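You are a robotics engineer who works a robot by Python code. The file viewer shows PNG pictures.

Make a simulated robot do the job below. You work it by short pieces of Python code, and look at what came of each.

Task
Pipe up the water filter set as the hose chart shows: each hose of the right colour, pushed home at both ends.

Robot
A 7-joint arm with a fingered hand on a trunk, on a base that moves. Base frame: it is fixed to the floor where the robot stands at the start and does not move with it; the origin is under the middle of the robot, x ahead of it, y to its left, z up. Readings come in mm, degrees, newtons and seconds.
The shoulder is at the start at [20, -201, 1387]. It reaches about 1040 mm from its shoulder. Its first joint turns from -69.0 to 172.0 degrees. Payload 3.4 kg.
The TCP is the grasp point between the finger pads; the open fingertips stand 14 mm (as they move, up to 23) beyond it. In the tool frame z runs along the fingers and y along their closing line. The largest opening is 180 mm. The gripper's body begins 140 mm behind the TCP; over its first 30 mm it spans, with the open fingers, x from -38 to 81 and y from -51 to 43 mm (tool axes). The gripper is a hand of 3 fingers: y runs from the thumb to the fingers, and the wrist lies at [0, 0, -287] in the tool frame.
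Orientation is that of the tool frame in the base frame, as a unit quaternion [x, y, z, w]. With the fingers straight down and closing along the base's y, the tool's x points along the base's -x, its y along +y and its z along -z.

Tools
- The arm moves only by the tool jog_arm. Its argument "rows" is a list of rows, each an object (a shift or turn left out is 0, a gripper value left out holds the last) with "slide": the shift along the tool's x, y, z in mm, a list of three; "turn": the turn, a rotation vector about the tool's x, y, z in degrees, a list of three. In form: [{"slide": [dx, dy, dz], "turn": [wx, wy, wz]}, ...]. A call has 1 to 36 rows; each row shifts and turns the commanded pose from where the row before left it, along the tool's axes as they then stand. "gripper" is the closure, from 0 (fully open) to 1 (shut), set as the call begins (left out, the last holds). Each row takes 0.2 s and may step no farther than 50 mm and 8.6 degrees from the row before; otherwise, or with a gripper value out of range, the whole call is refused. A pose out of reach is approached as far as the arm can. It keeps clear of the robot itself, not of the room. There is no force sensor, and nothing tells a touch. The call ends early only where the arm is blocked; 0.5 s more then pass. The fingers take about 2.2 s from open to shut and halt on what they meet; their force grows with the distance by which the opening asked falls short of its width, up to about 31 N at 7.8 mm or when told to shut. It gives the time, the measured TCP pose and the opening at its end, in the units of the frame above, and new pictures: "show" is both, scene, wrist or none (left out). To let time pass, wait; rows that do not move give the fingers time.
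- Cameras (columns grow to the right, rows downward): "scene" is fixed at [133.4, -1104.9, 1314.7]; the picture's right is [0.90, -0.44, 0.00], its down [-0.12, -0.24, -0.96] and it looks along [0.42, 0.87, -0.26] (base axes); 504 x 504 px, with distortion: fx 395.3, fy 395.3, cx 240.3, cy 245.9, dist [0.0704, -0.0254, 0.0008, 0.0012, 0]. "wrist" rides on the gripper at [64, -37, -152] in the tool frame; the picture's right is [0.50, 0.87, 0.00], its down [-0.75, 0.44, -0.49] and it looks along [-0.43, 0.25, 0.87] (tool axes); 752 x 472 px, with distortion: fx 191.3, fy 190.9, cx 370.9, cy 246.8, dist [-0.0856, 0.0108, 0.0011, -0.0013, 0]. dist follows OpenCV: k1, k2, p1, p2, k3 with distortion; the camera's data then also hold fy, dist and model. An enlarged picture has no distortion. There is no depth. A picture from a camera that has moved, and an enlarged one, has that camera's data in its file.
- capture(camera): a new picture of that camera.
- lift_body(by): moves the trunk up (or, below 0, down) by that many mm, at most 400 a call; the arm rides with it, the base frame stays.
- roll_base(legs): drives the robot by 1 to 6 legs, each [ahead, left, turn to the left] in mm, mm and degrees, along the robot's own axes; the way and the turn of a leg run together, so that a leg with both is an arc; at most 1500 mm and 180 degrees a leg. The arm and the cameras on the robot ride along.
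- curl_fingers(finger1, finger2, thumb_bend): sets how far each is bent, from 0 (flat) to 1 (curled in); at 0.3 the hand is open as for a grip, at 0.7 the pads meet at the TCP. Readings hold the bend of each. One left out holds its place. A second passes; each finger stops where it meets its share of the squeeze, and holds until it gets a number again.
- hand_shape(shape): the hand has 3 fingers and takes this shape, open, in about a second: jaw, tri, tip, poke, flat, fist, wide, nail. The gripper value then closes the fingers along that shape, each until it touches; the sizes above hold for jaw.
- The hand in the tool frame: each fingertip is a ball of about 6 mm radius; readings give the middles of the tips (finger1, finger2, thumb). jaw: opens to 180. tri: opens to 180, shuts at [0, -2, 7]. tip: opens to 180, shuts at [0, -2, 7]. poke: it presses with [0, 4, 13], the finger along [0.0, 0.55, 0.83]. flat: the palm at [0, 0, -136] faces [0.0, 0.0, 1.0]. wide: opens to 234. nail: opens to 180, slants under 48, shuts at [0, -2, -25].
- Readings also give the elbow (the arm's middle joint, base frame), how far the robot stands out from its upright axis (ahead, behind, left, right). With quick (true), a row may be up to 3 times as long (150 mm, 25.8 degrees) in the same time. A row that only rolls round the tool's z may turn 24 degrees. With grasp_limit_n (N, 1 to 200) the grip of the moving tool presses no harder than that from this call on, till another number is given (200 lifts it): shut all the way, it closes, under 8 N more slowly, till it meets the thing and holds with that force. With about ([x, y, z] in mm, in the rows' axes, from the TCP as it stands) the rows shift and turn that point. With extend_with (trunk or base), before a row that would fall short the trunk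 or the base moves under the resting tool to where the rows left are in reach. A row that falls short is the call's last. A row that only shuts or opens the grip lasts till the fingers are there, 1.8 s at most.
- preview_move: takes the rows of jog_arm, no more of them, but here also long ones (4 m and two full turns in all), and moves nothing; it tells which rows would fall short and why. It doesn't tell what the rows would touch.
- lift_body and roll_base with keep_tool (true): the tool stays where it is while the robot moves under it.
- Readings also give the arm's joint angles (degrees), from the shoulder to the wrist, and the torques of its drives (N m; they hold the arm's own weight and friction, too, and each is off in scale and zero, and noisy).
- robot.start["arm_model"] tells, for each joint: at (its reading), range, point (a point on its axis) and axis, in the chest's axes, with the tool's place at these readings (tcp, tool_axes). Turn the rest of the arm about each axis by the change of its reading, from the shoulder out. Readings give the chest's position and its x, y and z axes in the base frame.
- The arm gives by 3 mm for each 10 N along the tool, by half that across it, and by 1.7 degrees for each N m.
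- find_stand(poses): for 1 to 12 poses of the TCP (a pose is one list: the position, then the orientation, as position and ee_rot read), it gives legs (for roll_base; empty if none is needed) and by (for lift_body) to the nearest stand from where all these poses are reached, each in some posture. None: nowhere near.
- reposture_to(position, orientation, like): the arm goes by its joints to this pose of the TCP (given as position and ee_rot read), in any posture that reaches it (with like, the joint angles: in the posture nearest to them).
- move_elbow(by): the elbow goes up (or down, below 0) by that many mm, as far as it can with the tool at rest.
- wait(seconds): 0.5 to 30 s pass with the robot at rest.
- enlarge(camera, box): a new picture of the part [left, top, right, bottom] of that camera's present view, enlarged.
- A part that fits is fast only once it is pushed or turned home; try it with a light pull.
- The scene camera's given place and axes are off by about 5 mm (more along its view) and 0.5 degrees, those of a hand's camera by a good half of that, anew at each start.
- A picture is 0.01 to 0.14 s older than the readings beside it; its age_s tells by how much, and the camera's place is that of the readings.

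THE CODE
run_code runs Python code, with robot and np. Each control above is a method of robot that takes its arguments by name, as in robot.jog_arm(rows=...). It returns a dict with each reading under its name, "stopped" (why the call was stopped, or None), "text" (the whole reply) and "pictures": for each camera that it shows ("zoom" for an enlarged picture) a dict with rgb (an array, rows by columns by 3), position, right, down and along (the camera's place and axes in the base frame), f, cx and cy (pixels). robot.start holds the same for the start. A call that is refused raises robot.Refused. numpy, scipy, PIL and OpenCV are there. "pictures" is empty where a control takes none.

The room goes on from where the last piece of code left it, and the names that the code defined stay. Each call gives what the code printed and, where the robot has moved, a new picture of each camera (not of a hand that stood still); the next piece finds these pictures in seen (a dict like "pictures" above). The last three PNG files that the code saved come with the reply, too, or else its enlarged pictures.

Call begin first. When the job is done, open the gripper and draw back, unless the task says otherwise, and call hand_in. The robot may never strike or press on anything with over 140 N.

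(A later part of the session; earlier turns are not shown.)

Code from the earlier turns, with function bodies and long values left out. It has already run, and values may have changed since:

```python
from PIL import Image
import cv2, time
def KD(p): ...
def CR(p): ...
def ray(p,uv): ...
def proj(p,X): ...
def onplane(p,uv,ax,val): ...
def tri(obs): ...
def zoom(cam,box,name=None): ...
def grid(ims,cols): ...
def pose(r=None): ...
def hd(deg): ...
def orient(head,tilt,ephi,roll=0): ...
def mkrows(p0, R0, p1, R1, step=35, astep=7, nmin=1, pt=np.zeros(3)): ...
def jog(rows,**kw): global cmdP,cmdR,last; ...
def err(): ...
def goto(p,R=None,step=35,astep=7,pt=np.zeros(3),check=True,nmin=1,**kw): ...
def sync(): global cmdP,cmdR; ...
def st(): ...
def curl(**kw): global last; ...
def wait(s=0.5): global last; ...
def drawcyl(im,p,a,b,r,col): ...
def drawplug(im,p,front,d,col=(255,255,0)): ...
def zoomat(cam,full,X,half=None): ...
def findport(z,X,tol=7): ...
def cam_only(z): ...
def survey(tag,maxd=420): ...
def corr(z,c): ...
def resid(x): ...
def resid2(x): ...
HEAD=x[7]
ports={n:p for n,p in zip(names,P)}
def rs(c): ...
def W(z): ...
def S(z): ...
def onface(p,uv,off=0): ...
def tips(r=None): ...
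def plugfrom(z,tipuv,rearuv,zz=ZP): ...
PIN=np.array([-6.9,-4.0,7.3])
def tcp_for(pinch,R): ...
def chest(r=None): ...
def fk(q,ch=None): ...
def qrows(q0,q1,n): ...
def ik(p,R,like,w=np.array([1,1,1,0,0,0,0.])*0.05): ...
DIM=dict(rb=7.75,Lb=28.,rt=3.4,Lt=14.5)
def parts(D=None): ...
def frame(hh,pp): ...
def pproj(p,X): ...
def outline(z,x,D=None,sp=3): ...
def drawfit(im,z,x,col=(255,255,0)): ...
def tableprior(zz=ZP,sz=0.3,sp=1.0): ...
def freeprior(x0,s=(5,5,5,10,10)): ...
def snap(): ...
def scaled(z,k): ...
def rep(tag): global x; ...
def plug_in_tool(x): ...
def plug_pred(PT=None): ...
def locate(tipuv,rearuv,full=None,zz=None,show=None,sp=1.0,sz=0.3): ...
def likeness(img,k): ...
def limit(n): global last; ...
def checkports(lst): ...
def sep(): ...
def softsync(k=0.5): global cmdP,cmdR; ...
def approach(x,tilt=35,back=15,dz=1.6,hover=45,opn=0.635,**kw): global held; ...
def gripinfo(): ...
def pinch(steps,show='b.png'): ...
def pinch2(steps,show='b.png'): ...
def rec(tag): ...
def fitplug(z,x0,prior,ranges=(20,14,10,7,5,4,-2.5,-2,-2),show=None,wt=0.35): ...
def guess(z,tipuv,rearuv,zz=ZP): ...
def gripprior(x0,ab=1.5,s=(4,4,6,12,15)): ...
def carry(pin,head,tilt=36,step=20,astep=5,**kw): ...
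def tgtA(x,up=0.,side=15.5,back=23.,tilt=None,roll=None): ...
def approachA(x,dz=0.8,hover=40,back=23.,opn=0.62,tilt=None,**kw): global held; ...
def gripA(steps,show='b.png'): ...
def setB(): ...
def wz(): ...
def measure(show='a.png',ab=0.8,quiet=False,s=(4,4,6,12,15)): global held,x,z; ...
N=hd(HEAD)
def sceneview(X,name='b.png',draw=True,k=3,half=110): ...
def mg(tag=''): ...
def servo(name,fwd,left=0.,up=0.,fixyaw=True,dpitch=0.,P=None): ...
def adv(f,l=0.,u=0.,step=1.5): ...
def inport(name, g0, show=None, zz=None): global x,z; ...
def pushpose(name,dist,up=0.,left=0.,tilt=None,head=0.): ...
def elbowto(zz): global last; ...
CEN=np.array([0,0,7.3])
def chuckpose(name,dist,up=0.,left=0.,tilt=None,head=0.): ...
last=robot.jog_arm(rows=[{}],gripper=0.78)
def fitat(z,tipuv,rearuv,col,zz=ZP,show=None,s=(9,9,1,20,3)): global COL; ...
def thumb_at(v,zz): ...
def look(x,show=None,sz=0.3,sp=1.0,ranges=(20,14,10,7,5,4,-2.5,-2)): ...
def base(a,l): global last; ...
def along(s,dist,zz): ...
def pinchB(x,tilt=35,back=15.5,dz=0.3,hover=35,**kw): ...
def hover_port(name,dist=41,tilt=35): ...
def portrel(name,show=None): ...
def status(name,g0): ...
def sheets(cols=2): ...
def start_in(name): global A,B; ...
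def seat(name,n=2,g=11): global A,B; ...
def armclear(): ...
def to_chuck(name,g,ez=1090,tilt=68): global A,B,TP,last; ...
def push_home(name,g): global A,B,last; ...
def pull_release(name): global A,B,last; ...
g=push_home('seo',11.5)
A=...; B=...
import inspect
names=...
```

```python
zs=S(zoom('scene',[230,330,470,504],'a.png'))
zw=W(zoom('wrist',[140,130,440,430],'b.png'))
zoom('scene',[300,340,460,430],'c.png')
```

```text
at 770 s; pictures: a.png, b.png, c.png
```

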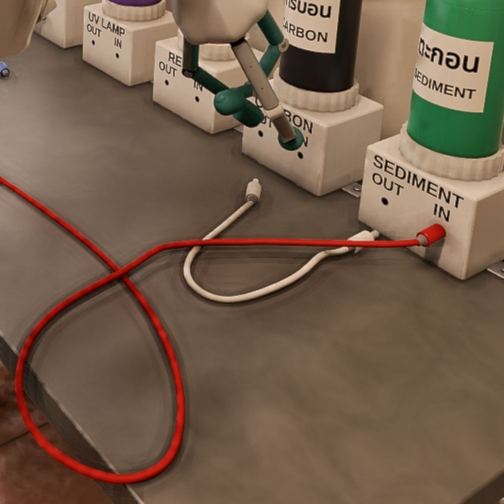

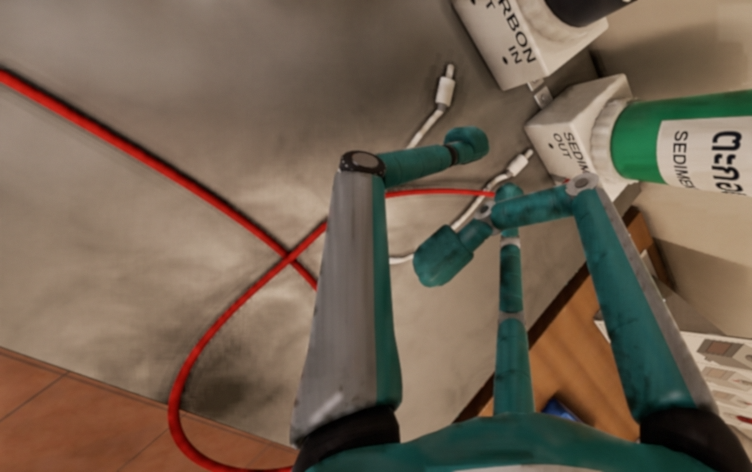

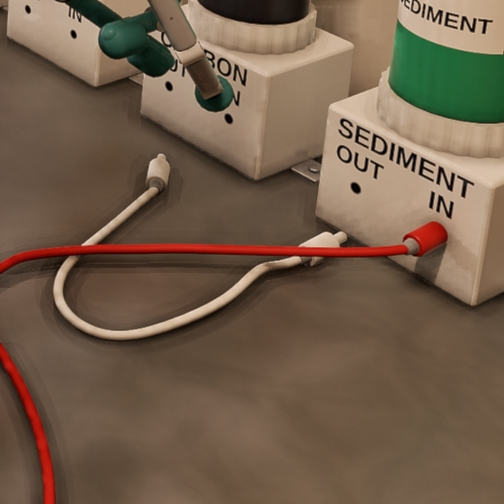

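```python
def ortho(pic,xr_=(300,900),yr_=(-1000,-200),zz=804,k=1.2,name=None,gridstep=100):
    xs=np.arange(xr_[1],xr_[0],-1/k); ys=np.arange(yr_[1],yr_[0],-1/k)
    X,Y=np.meshgrid(xs,ys,indexing='ij'); P=np.c_[X.ravel(),Y.ravel(),np.full(X.size,zz)]
    uv=np.asarray(proj(pic,P),np.float32).reshape(X.shape+(2,))
    im=cv2.remap(pic['rgb'],uv[...,0],uv[...,1],cv2.INTER_CUBIC)
    for gx in range(int(np.ceil(xr_[0]/gridstep)*gridstep),int(xr_[1]),gridstep):
        for gy in range(int(np.ceil(yr_[0]/gridstep)*gridstep),int(yr_[1]),gridstep):
            c=(int((yr_[1]-gy)*k),int((xr_[1]-gx)*k)); cv2.drawMarker(im,c,(255,255,0),cv2.MARKER_CROSS,6,1)
            cv2.putText(im,'%d,%d'%(gx,gy),(c[0]+3,c[1]-3),cv2.FONT_HERSHEY_PLAIN,0.7,(255,255,0),1)
    if name: Image.fromarray(im).save(name)
    return im
def cap(cam): 
    p=robot.capture(camera=cam)['pictures'][cam]; return W(p) if cam=='wrist' else S(p)
ortho(cap('scene'),name='a.png'); ortho(cap('wrist'),name='b.png')
```

```text
at 770 s; pictures: a.png, b.png
```

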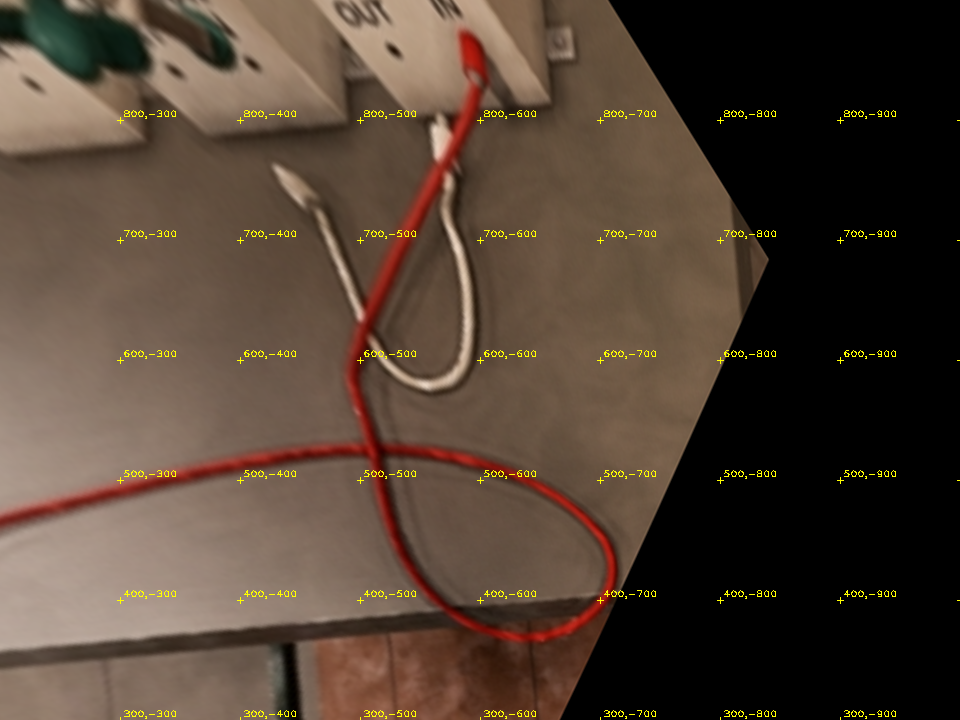

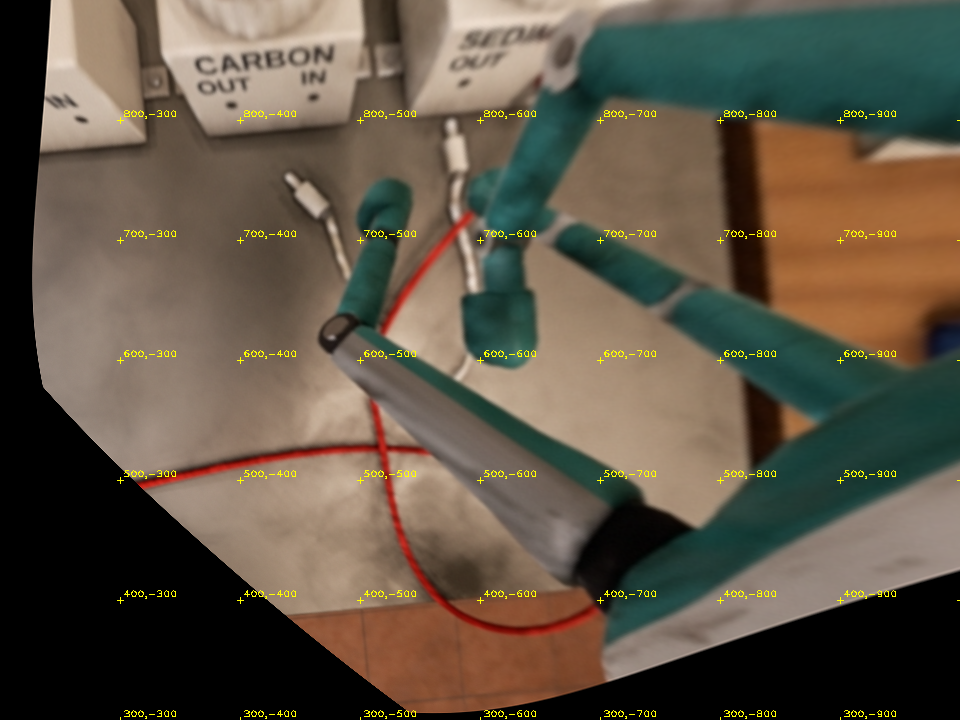

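```python
def redpts(pic,thr=40):
    im=pic['rgb'].astype(int); return (im[...,0]-im[...,1]>70)&(im[...,0]>2*im[...,1])
R0=orient(-20,25,30)
carry([715,-590,880],-20,25); wait(); st()
Fw=cap('wrist'); zs=S(zoom('scene',[330,340,460,430],'b.png'))
# voxel intersection of red masks
g=np.mgrid[640:790:2,-660:-500:1,802:850:1].reshape(3,-1).T.astype(float)
ok=np.ones(len(g),bool)
for pic in (Fw,zs):
    m=redpts(pic); uv=np.round(proj(pic,g)).astype(int); ins=(uv[:,0]>=0)&(uv[:,0]<m.shape[1])&(uv[:,1]>=0)&(uv[:,1]<m.shape[0])
    o=np.zeros(len(g),bool); o[ins]=m[uv[ins,1],uv[ins,0]]; ok&=o
for xx in range(640,790,10):
    s=g[ok&(g[:,0]==xx)]
    if len(s): print(xx,s.mean(0).round(1),len(s))
print(tips().round(1))
```

```text
t 772.3 pos [720.1, -591.3, 889.2] err [ 1.21  0.13 -0.79] [ 0.2  -0.22 -0.06] q [64.1, 60.7, -72.5, 100.3, 53.4, -72.9, 122.5] elb [268.0, -692.0, 1161.8]
730 [ 730.  -596.4  830. ] 39
740 [ 740.  -606.7  832.9] 47
750 [ 750.  -616.4  835.8] 48
760 [ 760.  -624.5  838.4] 48
770 [ 770.  -631.   840.1] 39
[[ 654.  -567.7  933.5]
 [ 705.8 -607.2  878.5]
 [ 719.8 -569.8  878.5]]
at 772 s; pictures: scene, wrist, b.png
```

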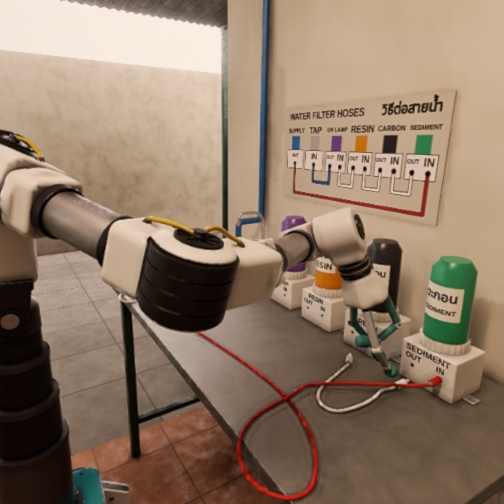

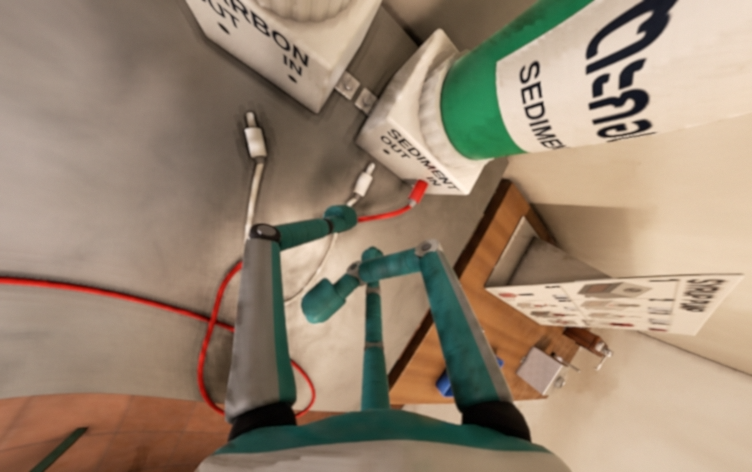

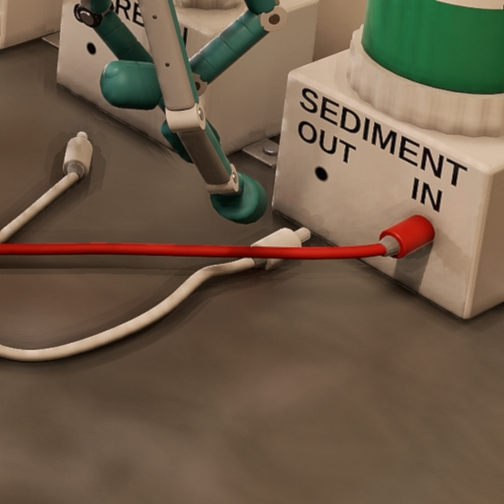

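```python
carry([733,-600,850],-30,20,step=10); wait()
carry([733,-600,821],-30,20,step=6,check=False); wait(); print(tips().round(1),err())
zoom('scene',[330,340,460,430],'a.png')
limit(6); curl(finger2=0.68,thumb_bend=0.68); curl(finger2=0.71,thumb_bend=0.71); wait(); print(tips().round(1),sep())
zoom('scene',[330,340,460,430],'b.png'); zoom('wrist',[290,150,450,290],'c.png')
```

```text
[[ 680.4 -571.1  881.8]
 [ 720.3 -616.7  821.8]
 [ 740.6 -582.3  821.7]] (array([ 0.58, -1.39,  1.11]), array([-0.01, -0.32, -0.09]))
[[ 680.1 -570.9  881.9]
 [ 734.  -609.3  824.6]
 [ 739.9 -597.6  824. ]] 13.1
at 779 s; pictures: scene, wrist, a.png, b.png, c.png
```

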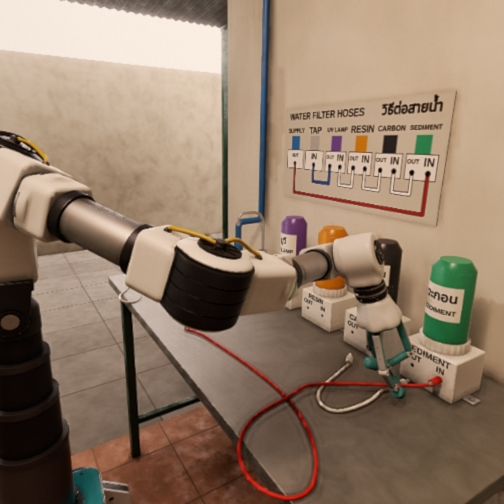

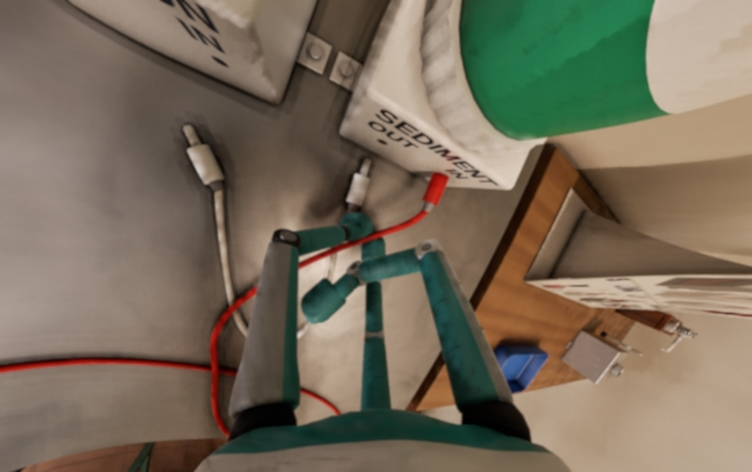

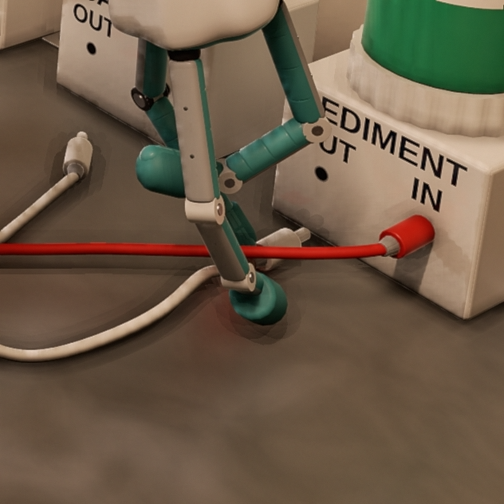

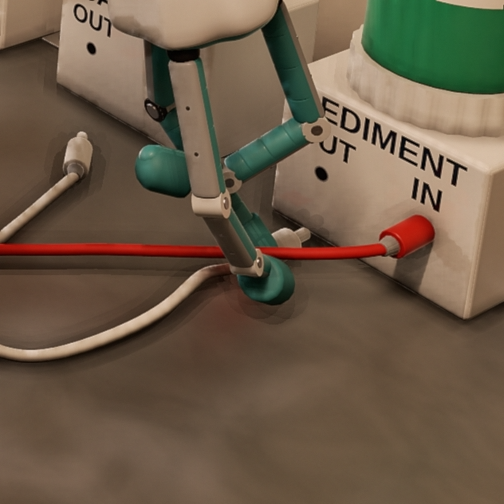

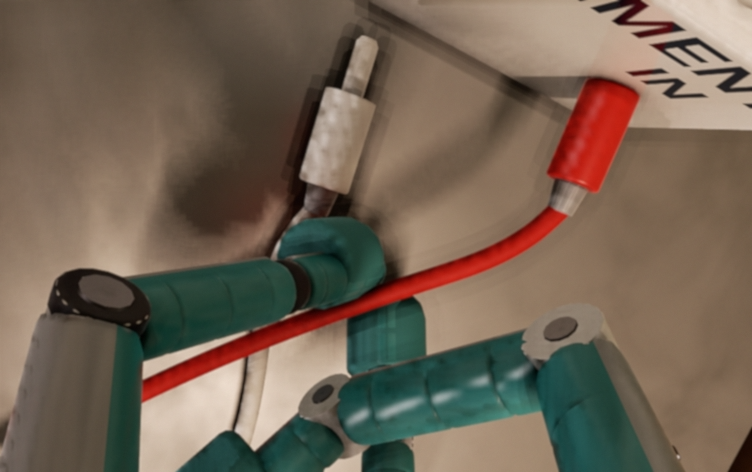

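```python
A=[]
carry([715,-590,845],-25,20,step=8); A.append(cap('scene')['rgb'][300:504,220:504])
carry([680,-600,850],-15,20,step=8); A.append(cap('scene')['rgb'][300:504,220:504])
carry([665,-650,850],0,20,step=8); wait(); A.append(cap('scene')['rgb'][300:504,220:504])
Image.fromarray(cv2.resize(grid(A+A[-1:],2),None,fx=2,fy=2)).save('a.png'); print(err(),sep())
```

```text
(array([-0.1 , -0.49, -0.39]), array([-0.07, -0.06, -0.25])) 10.5
at 784 s; pictures: scene, wrist, a.png
```

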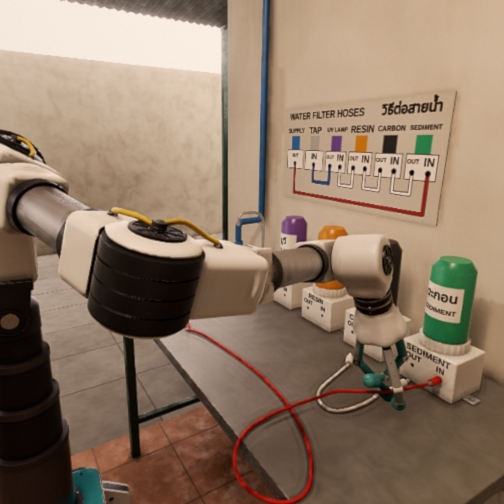

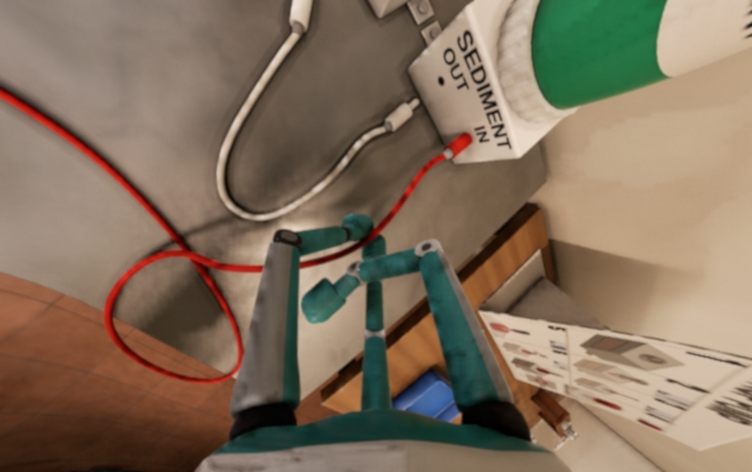

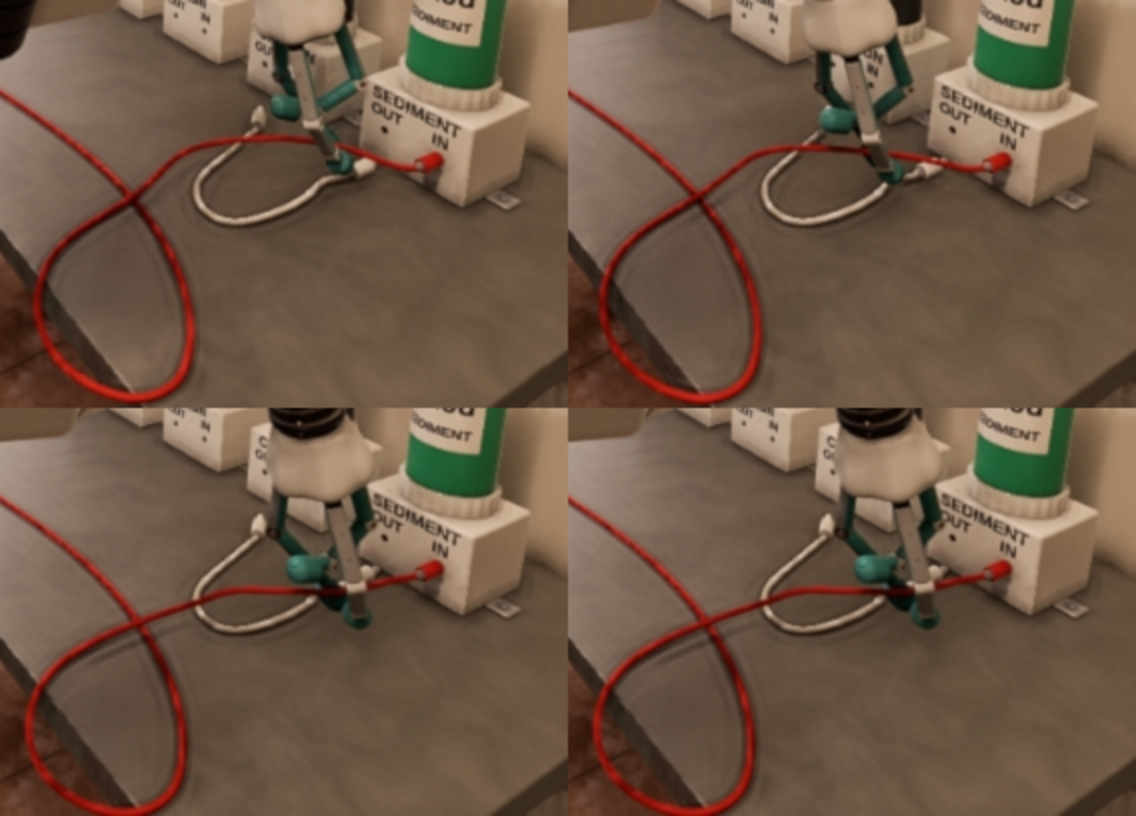

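```python
A=[]
carry([668,-690,835],0,20,step=8); A.append(cap('scene')['rgb'][300:504,220:504])
carry([675,-725,822],0,20,step=8); wait(); A.append(cap('scene')['rgb'][300:504,220:504])
Image.fromarray(cv2.resize(grid(A,2),None,fx=2,fy=2)).save('a.png'); print(err(),sep(),tips().round(1))
ortho(cap('wrist'),name='b.png',yr_=(-900,-200))
```

```text
(array([0.2 , 0.61, 0.11]), array([ 0.04, -0.03, -0.23])) 10.7 [[ 614.2 -724.5  882.1]
 [ 680.9 -730.6  824.5]
 [ 680.2 -720.   825. ]]
at 789 s; pictures: scene, wrist, a.png, b.png
```

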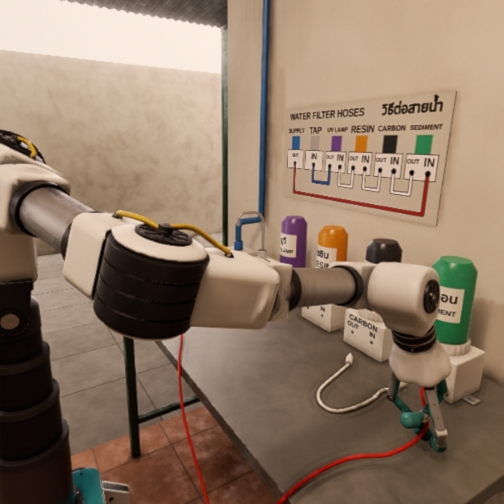

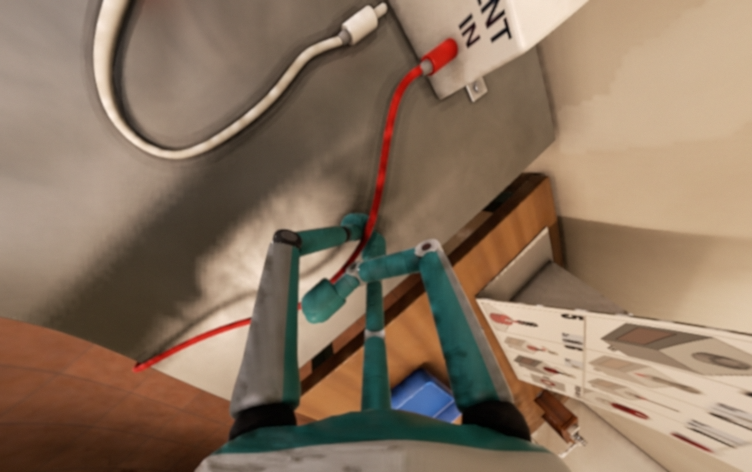

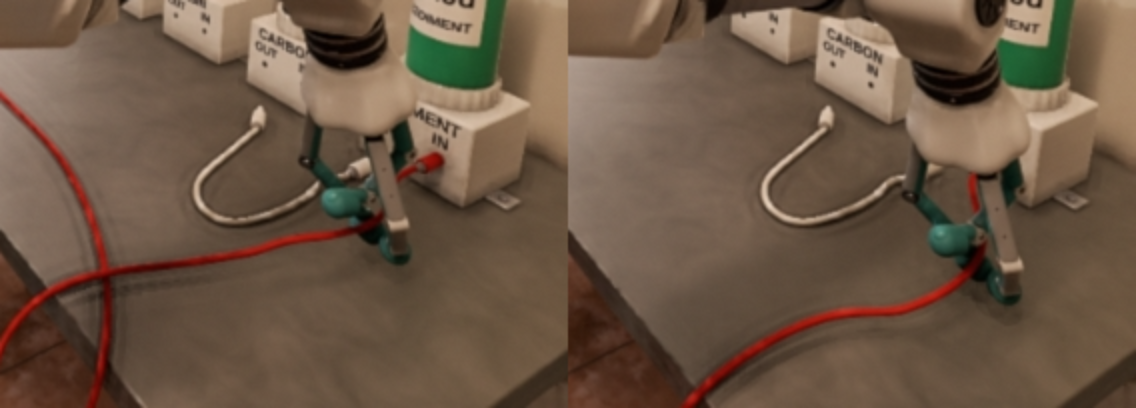

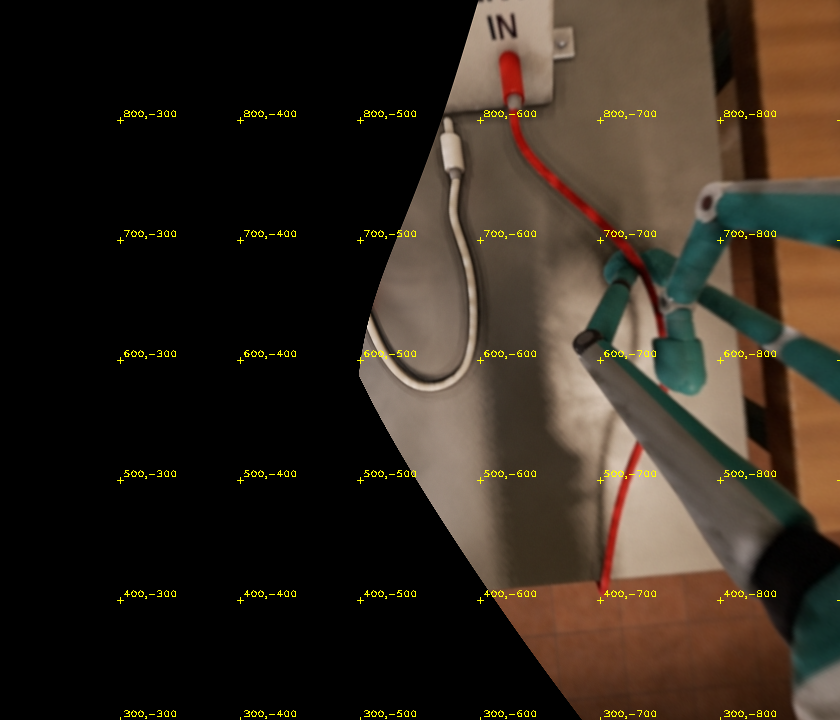

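```python
zoom('scene',[140,290,260,410],'a.png'); zoom('scene',[130,300,334,504],'b.png')
print(last['t'])
```

```text
788.4
at 793 s; pictures: a.png, b.png
```

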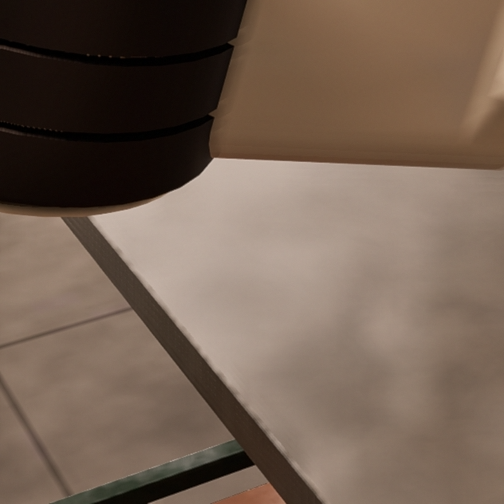

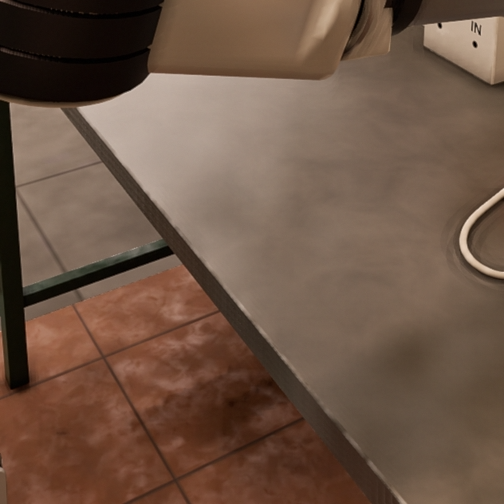

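```python
carry([675,-720,880],0,20,step=10); carry([560,-710,900],0,20,step=15); carry([420,-700,900],0,25,step=15); wait(3); st(); print(sep())
F1=cap('wrist')
```

```text
t 804.4 pos [424.2, -698.8, 909.6] err [ 0.06  1.21 -0.39] [-0.09 -0.39 -0.21] q [57.5, 113.5, -84.6, 134.9, 63.6, -40.1, 95.4] elb [-28.6, -735.7, 1327.5]
9.6
at 804 s; pictures: scene, wrist
```

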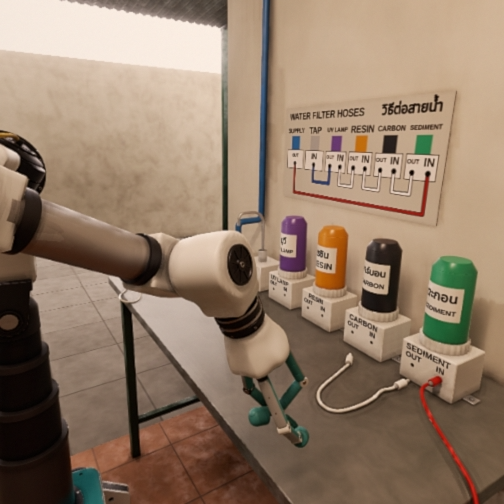

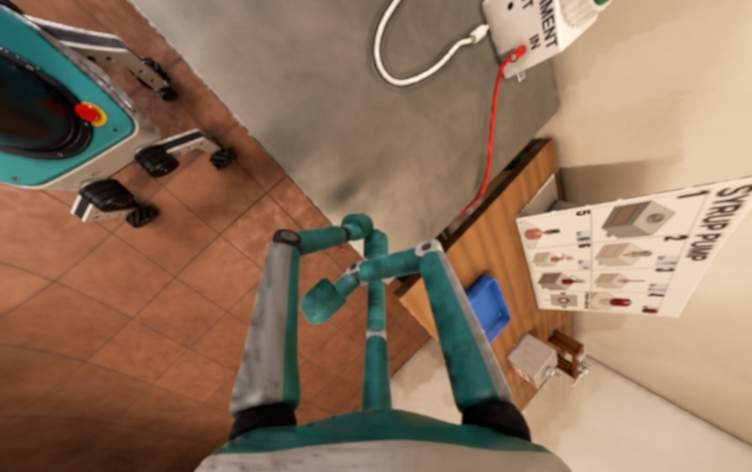

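```python
zoom('wrist',[400,100,580,260],'a.png'); zoom('wrist',[230,150,450,330],'b.png')
ortho(cap('wrist'),name='c.png',yr_=(-1100,-400))
```

```text
at 804 s; pictures: a.png, b.png, c.png
```

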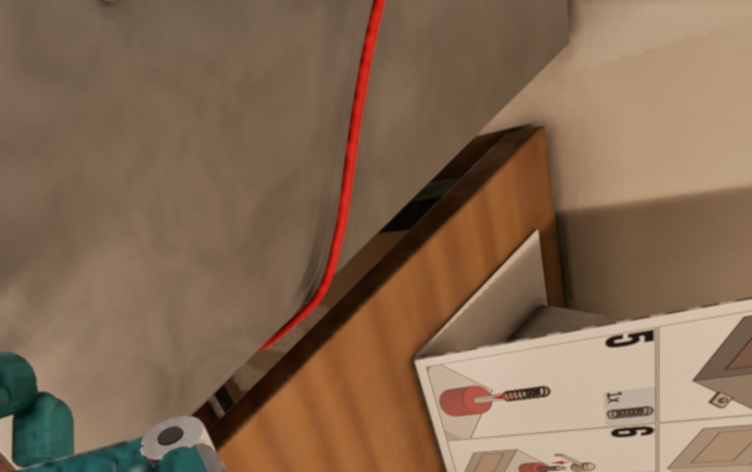

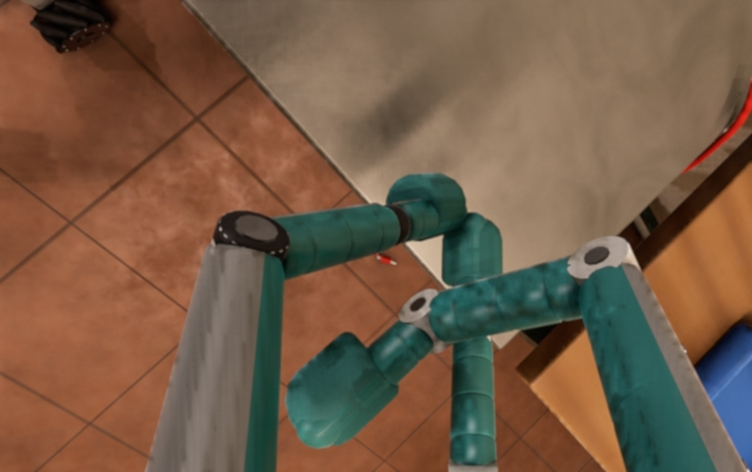

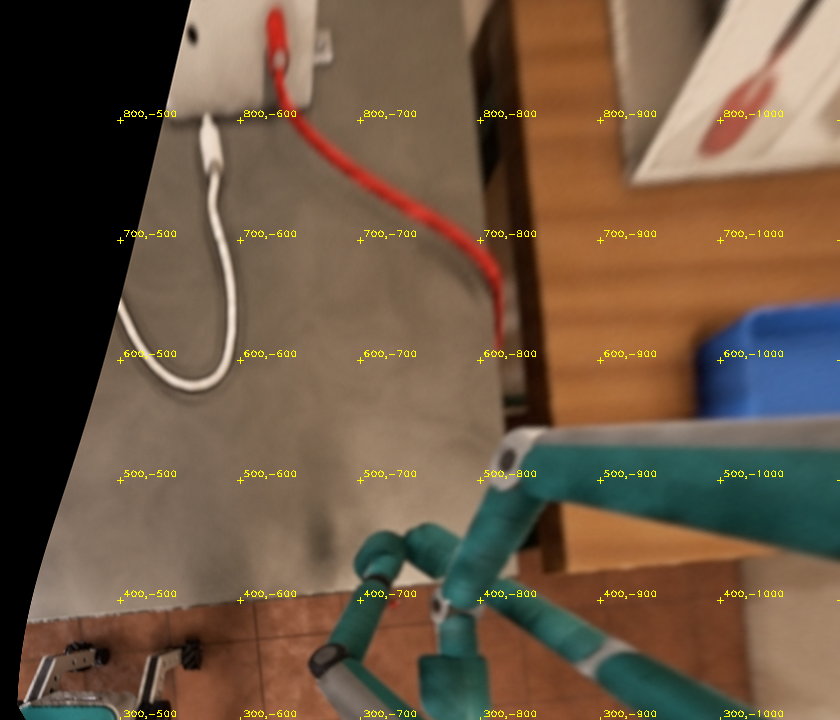

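```python
limit(200); curl(finger2=0.635,thumb_bend=0.635)
carry([600,-620,920],0,30); carry([755,-578,870],5,35,step=20); wait(); st()
z=W(zoom('wrist',[290,150,450,250],'a.png'))
print(proj(z,[[800,-573,808],[759,-577,808]]))
```

```text
t 810.8 pos [757.5, -578.8, 881.9] err [ 0.16 -0.99  1.35] [ 0.11 -0.27 -0.04] q [63.5, 64.3, -76.9, 97.9, 54.6, -49.6, 98.3] elb [243.4, -704.1, 1173.1]
[[362.62 284.29]
 [255.94 374.67]]
at 811 s; pictures: scene, wrist, a.png
```

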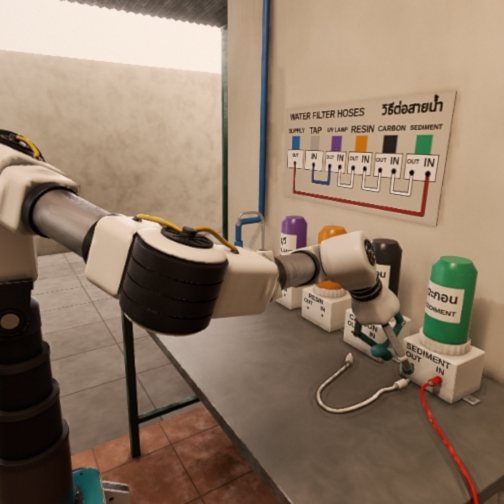

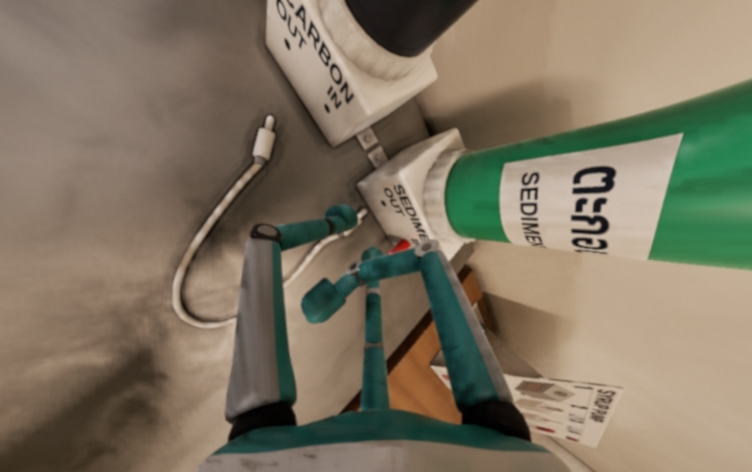

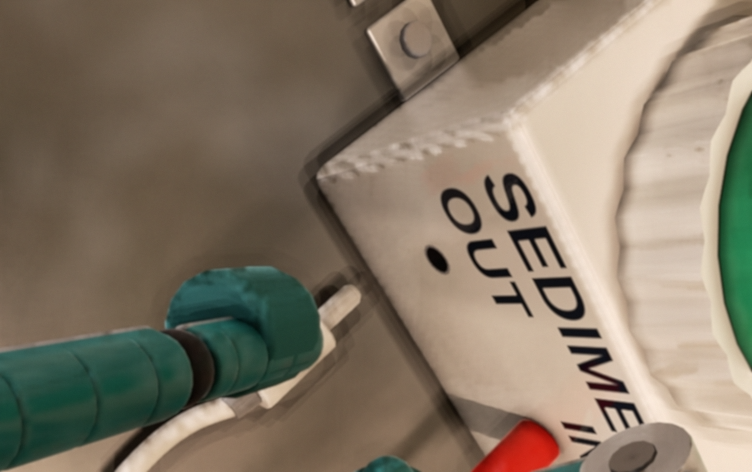

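```python
carry([735,-585,860],5,35,step=20); wait()
z=W(zoom('wrist',[290,150,450,250]))
uv=proj(z,[[799.5,-574,808],[758,-578,808]])
x=fitat(z,uv[0],uv[1],'white',show='b.png'); x[2]=808; x[4]=0.5
```

```text
white [ 782.3  -576.19  808.02    8.4     0.29] {'n': 96, 'of': 109, 'med': 0.1}
at 812 s; pictures: scene, wrist, b.png
```

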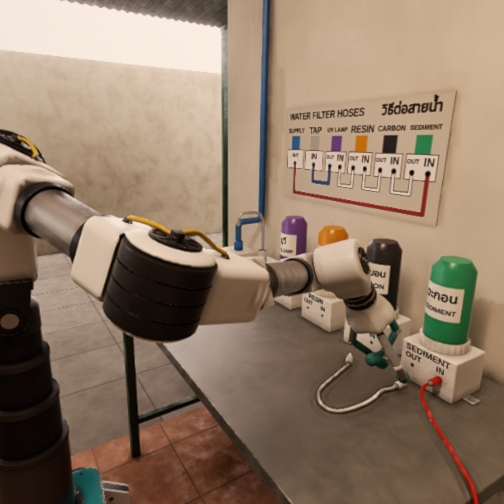

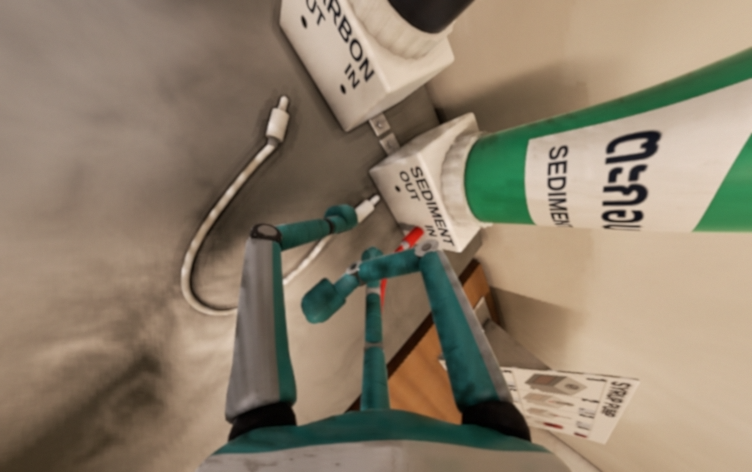

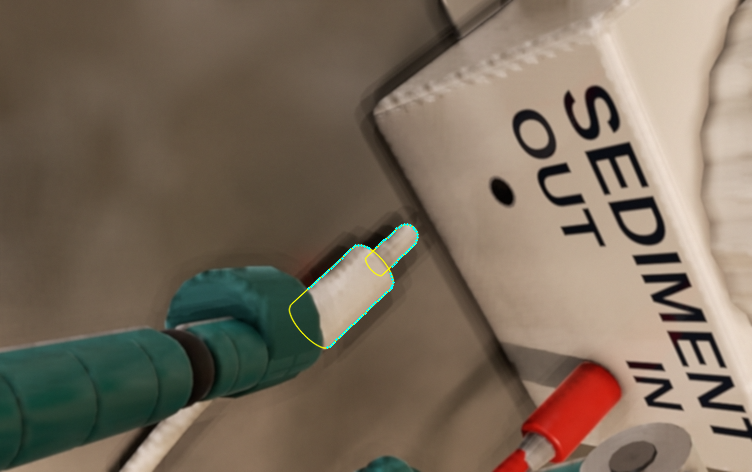

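```python
pinchB(x)
carry(ports['seo']-45*N+[0,0,-15],HEAD,35,step=6,astep=3); mg()
hover_port('seo'); portrel('seo')
```

```text
look [ 782.39 -574.64  808.1     8.36    0.35] {'n': 155, 'of': 174, 'med': 0.23}
look [ 781.62 -575.58  808.23    8.63    0.38] {'n': 178, 'of': 183, 'med': 0.26}
look [ 781.88 -576.27  808.32    8.35    0.31] {'n': 176, 'of': 184, 'med': 0.23}
tips in plug frame [[-15.6, -15.4, 0.0], [-15.5, 15.5, 0.4]]
t 819.5 pos [769.2, -577.6, 819.2] err [ 0.68 -0.01  0.23] [ 0.14  0.25 -0.11] q [58.9, 60.2, -77.2, 90.0, 55.0, -42.3, 92.0] elb [257.8, -690.1, 1144.3]
lifted t 824.5 plug [ 783.71 -573.38  814.16   10.45   -0.6 ] {'n': 118, 'of': 184, 'med': 0.23} tool [ 6.03  2.04 17.45] tilt 35.9 az 27.6
  back 14.7 above 0.2 side -1.3 sep 23.1
 t 825.4 plug [ 779.23 -571.36  825.99    7.79    0.68] {'n': 120, 'of': 186, 'med': 0.24} tool [ 5.84  2.89 16.92] tilt 34.3 az 27.1
  back 14.6 above 0.1 side -0.4 sep 23.1
hover t 826.9 plug [ 783.44 -571.04  840.7     7.33    1.7 ] {'n': 120, 'of': 190, 'med': 0.27} tool [ 6.38  3.53 17.69] tilt 33.3 az 27.7
  back 15.6 above 0.5 side -0.2 sep 23.1
port seen [-0.3  -0.98  0.  ] tip rel (fwd,left,up) [-6.25  2.47  0.65] yaw 2.0 pitch 1.7
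 t 828.1 plug [ 784.98 -571.79  840.84    6.13    2.48] {'n': 121, 'of': 188, 'med': 0.31} tool [ 7.7   3.25 17.44] tilt 32.4 az 27.1
  back 16.4 above 0.0 side -0.9 sep 23.1
port seen [ 0.72 -0.56  0.  ] tip rel (fwd,left,up) [-5.81  0.82  1.01] yaw 0.8 pitch 2.5
at 828 s; pictures: scene, wrist, a.png
```

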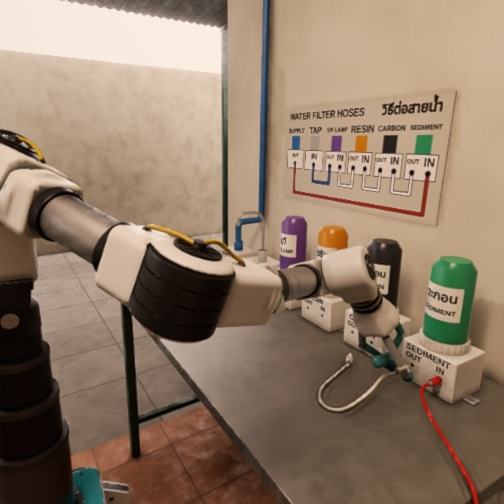

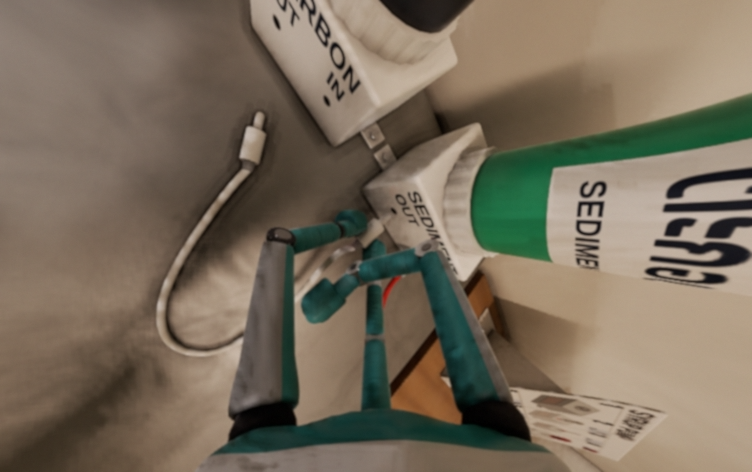

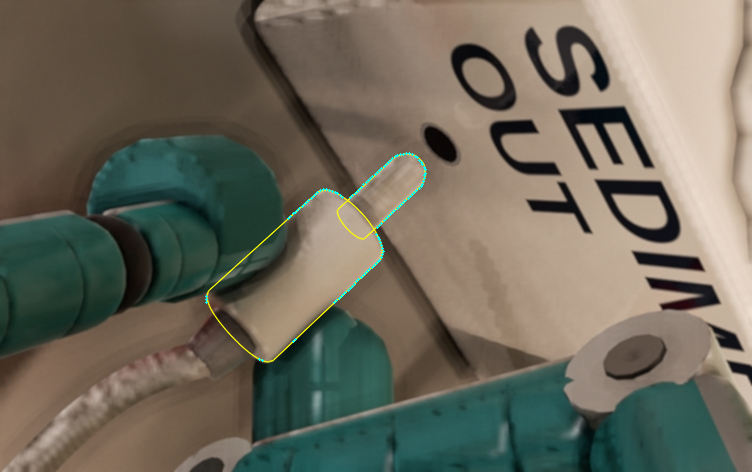

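```python
g=start_in('seo')
if g<12.5: g=seat('seo')
```

```text
port seen [ 0.72 -0.56  0.  ] tip rel (fwd,left,up) [-5.81  0.82  1.01] yaw 0.8 pitch 2.5
gap 16.8 64 0.2 tips [[-33.5, -13.6, -2.7], [-32.6, 9.4, -1.0]] err [-0.9  0.2  0.3] tq [19.47, 7.74, 10.67, 2.01]
gap 14.8 59 0.16 tips [[-30.0, -13.4, -1.3], [-29.2, 9.6, 0.4]] err [-0.4  0.4  1.4] tq [19.75, 7.49, 10.73, 2.05]
gap 11.2 59 0.24 tips [[-27.5, -12.9, -1.6], [-27.8, 10.9, -1.0]] err [0.2 1.7 0.3] tq [20.48, 7.28, 11.05, 1.8]
gap 11.9 61 0.27 tips [[-24.7, -13.1, -0.8], [-25.0, 9.9, -0.4]] err [0.4 0.8 0.5] tq [21.7, 6.59, 11.75, 1.75]
gap 10.6 58 0.34 tips [[-26.6, -12.9, -2.9], [-25.2, 9.9, -0.5]] err [-2.2  0.7  0.4] tq [21.92, 6.82, 12.12, 1.64]
gap 10.2 50 0.46 tips [[-23.5, -12.9, -2.7], [-22.0, 10.0, -0.3]] err [-1.5  0.8  0.6] tq [22.16, 5.83, 12.31, 1.37]
gap 10.4 127 0.21 tips [[-24.8, -19.5, -3.6], [-23.1, 15.5, -2.1]] err [-0.2 -0.6  0.1] tq [20.36, 7.47, 10.56, 1.9]
gap 10.4 126 0.25 tips [[-24.7, -19.4, -3.6], [-23.1, 15.6, -2.1]] err [-0.2 -0.5  0.1] tq [20.25, 7.25, 10.57, 1.94]
at 838 s; pictures: scene, wrist, a.png, b.png
```

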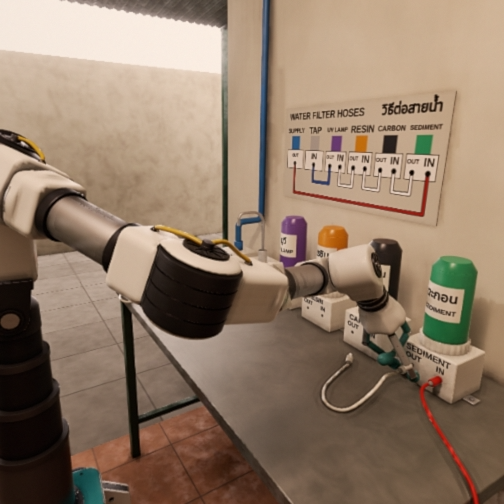

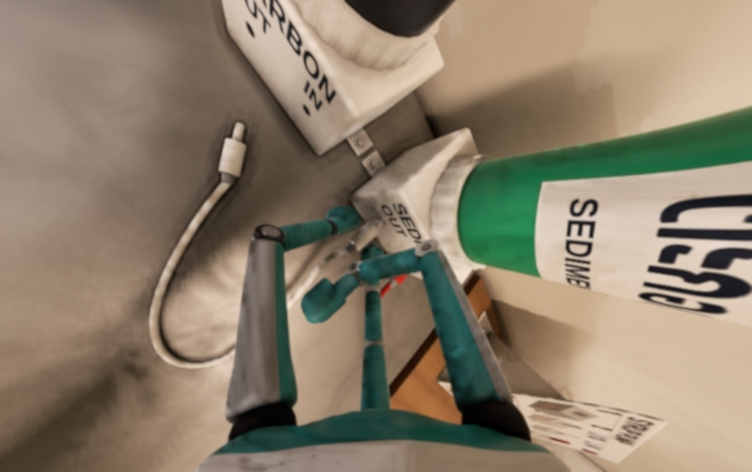

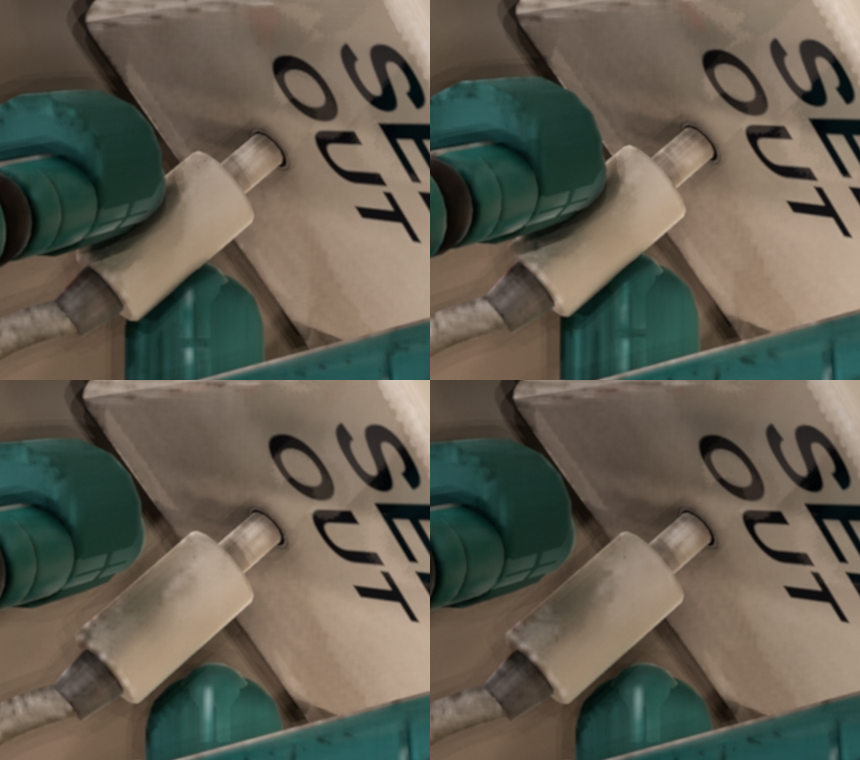

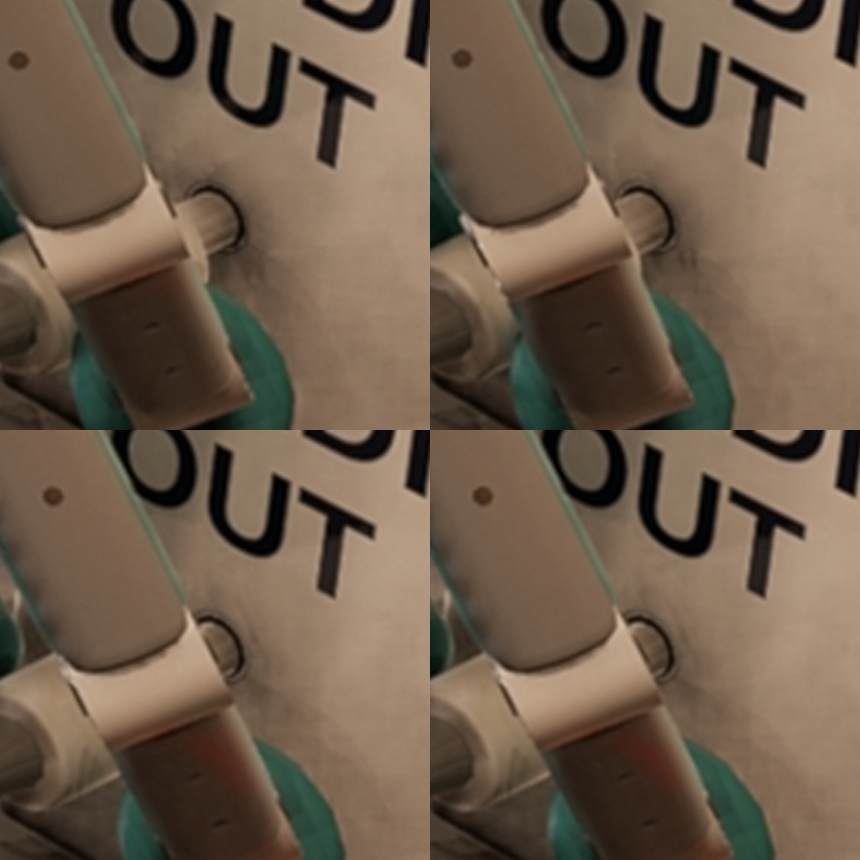

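```python
def push_home(name,g):
    global A,B,last
    A=[];B=[]
    last=robot.jog_arm(rows=[{}],gripper=1.0,grasp_limit_n=14); wait(1.0); g=status(name,g)
    ft=np.array(last['fingertips']); rad=np.linalg.norm(ft[:,:2]-ft[:,:2].mean(0),axis=1).mean(); print('radial %.1f'%rad)
    if rad<9.5 or g>14: sheets(); raise RuntimeError('chuck not on the plug')
    last=robot.jog_arm(rows=[{}],gripper=1.0,grasp_limit_n=25); wait(0.5)
    p0=pose()[0]; tot=0; g0=g; A=A[:1];B=B[:1]
    while True:
        stp=4 if tot<8 else 2.5
        adv(stp); tot+=stp; e=err()[0]@N; moved=(pose()[0]-p0)@N
        print('  pushed %.1f moved %.1f err %.1f'%(tot,moved,e),last['joint torques'][:4])
        if e<-9.5 or (moved>g0+0.5 and e<-6.5) or tot>g0+13: break
    g=status(name,0.5); sheets(); return g
g=to_chuck('seo',10.3,tilt=68)
```

```text
arm pts z [1086. 1031. 1006.  985.] x [163. 266. 496. 547.] q [23.7, 64.0, -49.1, 93.7, -20.1, -18.0, 149.2]
arm pts z [1029.  973.  952.  932.] x [164. 267. 507. 557.] q [18.0, 54.1, -40.5, 85.4, -23.3, -14.0, 143.0]
gap 9.7 124 0.23 tips [[-19.2, -0.6, 23.9], [-34.1, -23.3, -11.7], [-32.5, 19.5, -11.8]] err [ 0.2 -0.3  0.2] tq [14.38, 15.61, 8.96, 4.65]
plug at grip [-28.2  -0.7  -1.1] centre [-28.6  -0.4  -0.8]
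at 851 s; pictures: scene, wrist, a.png, b.png
```

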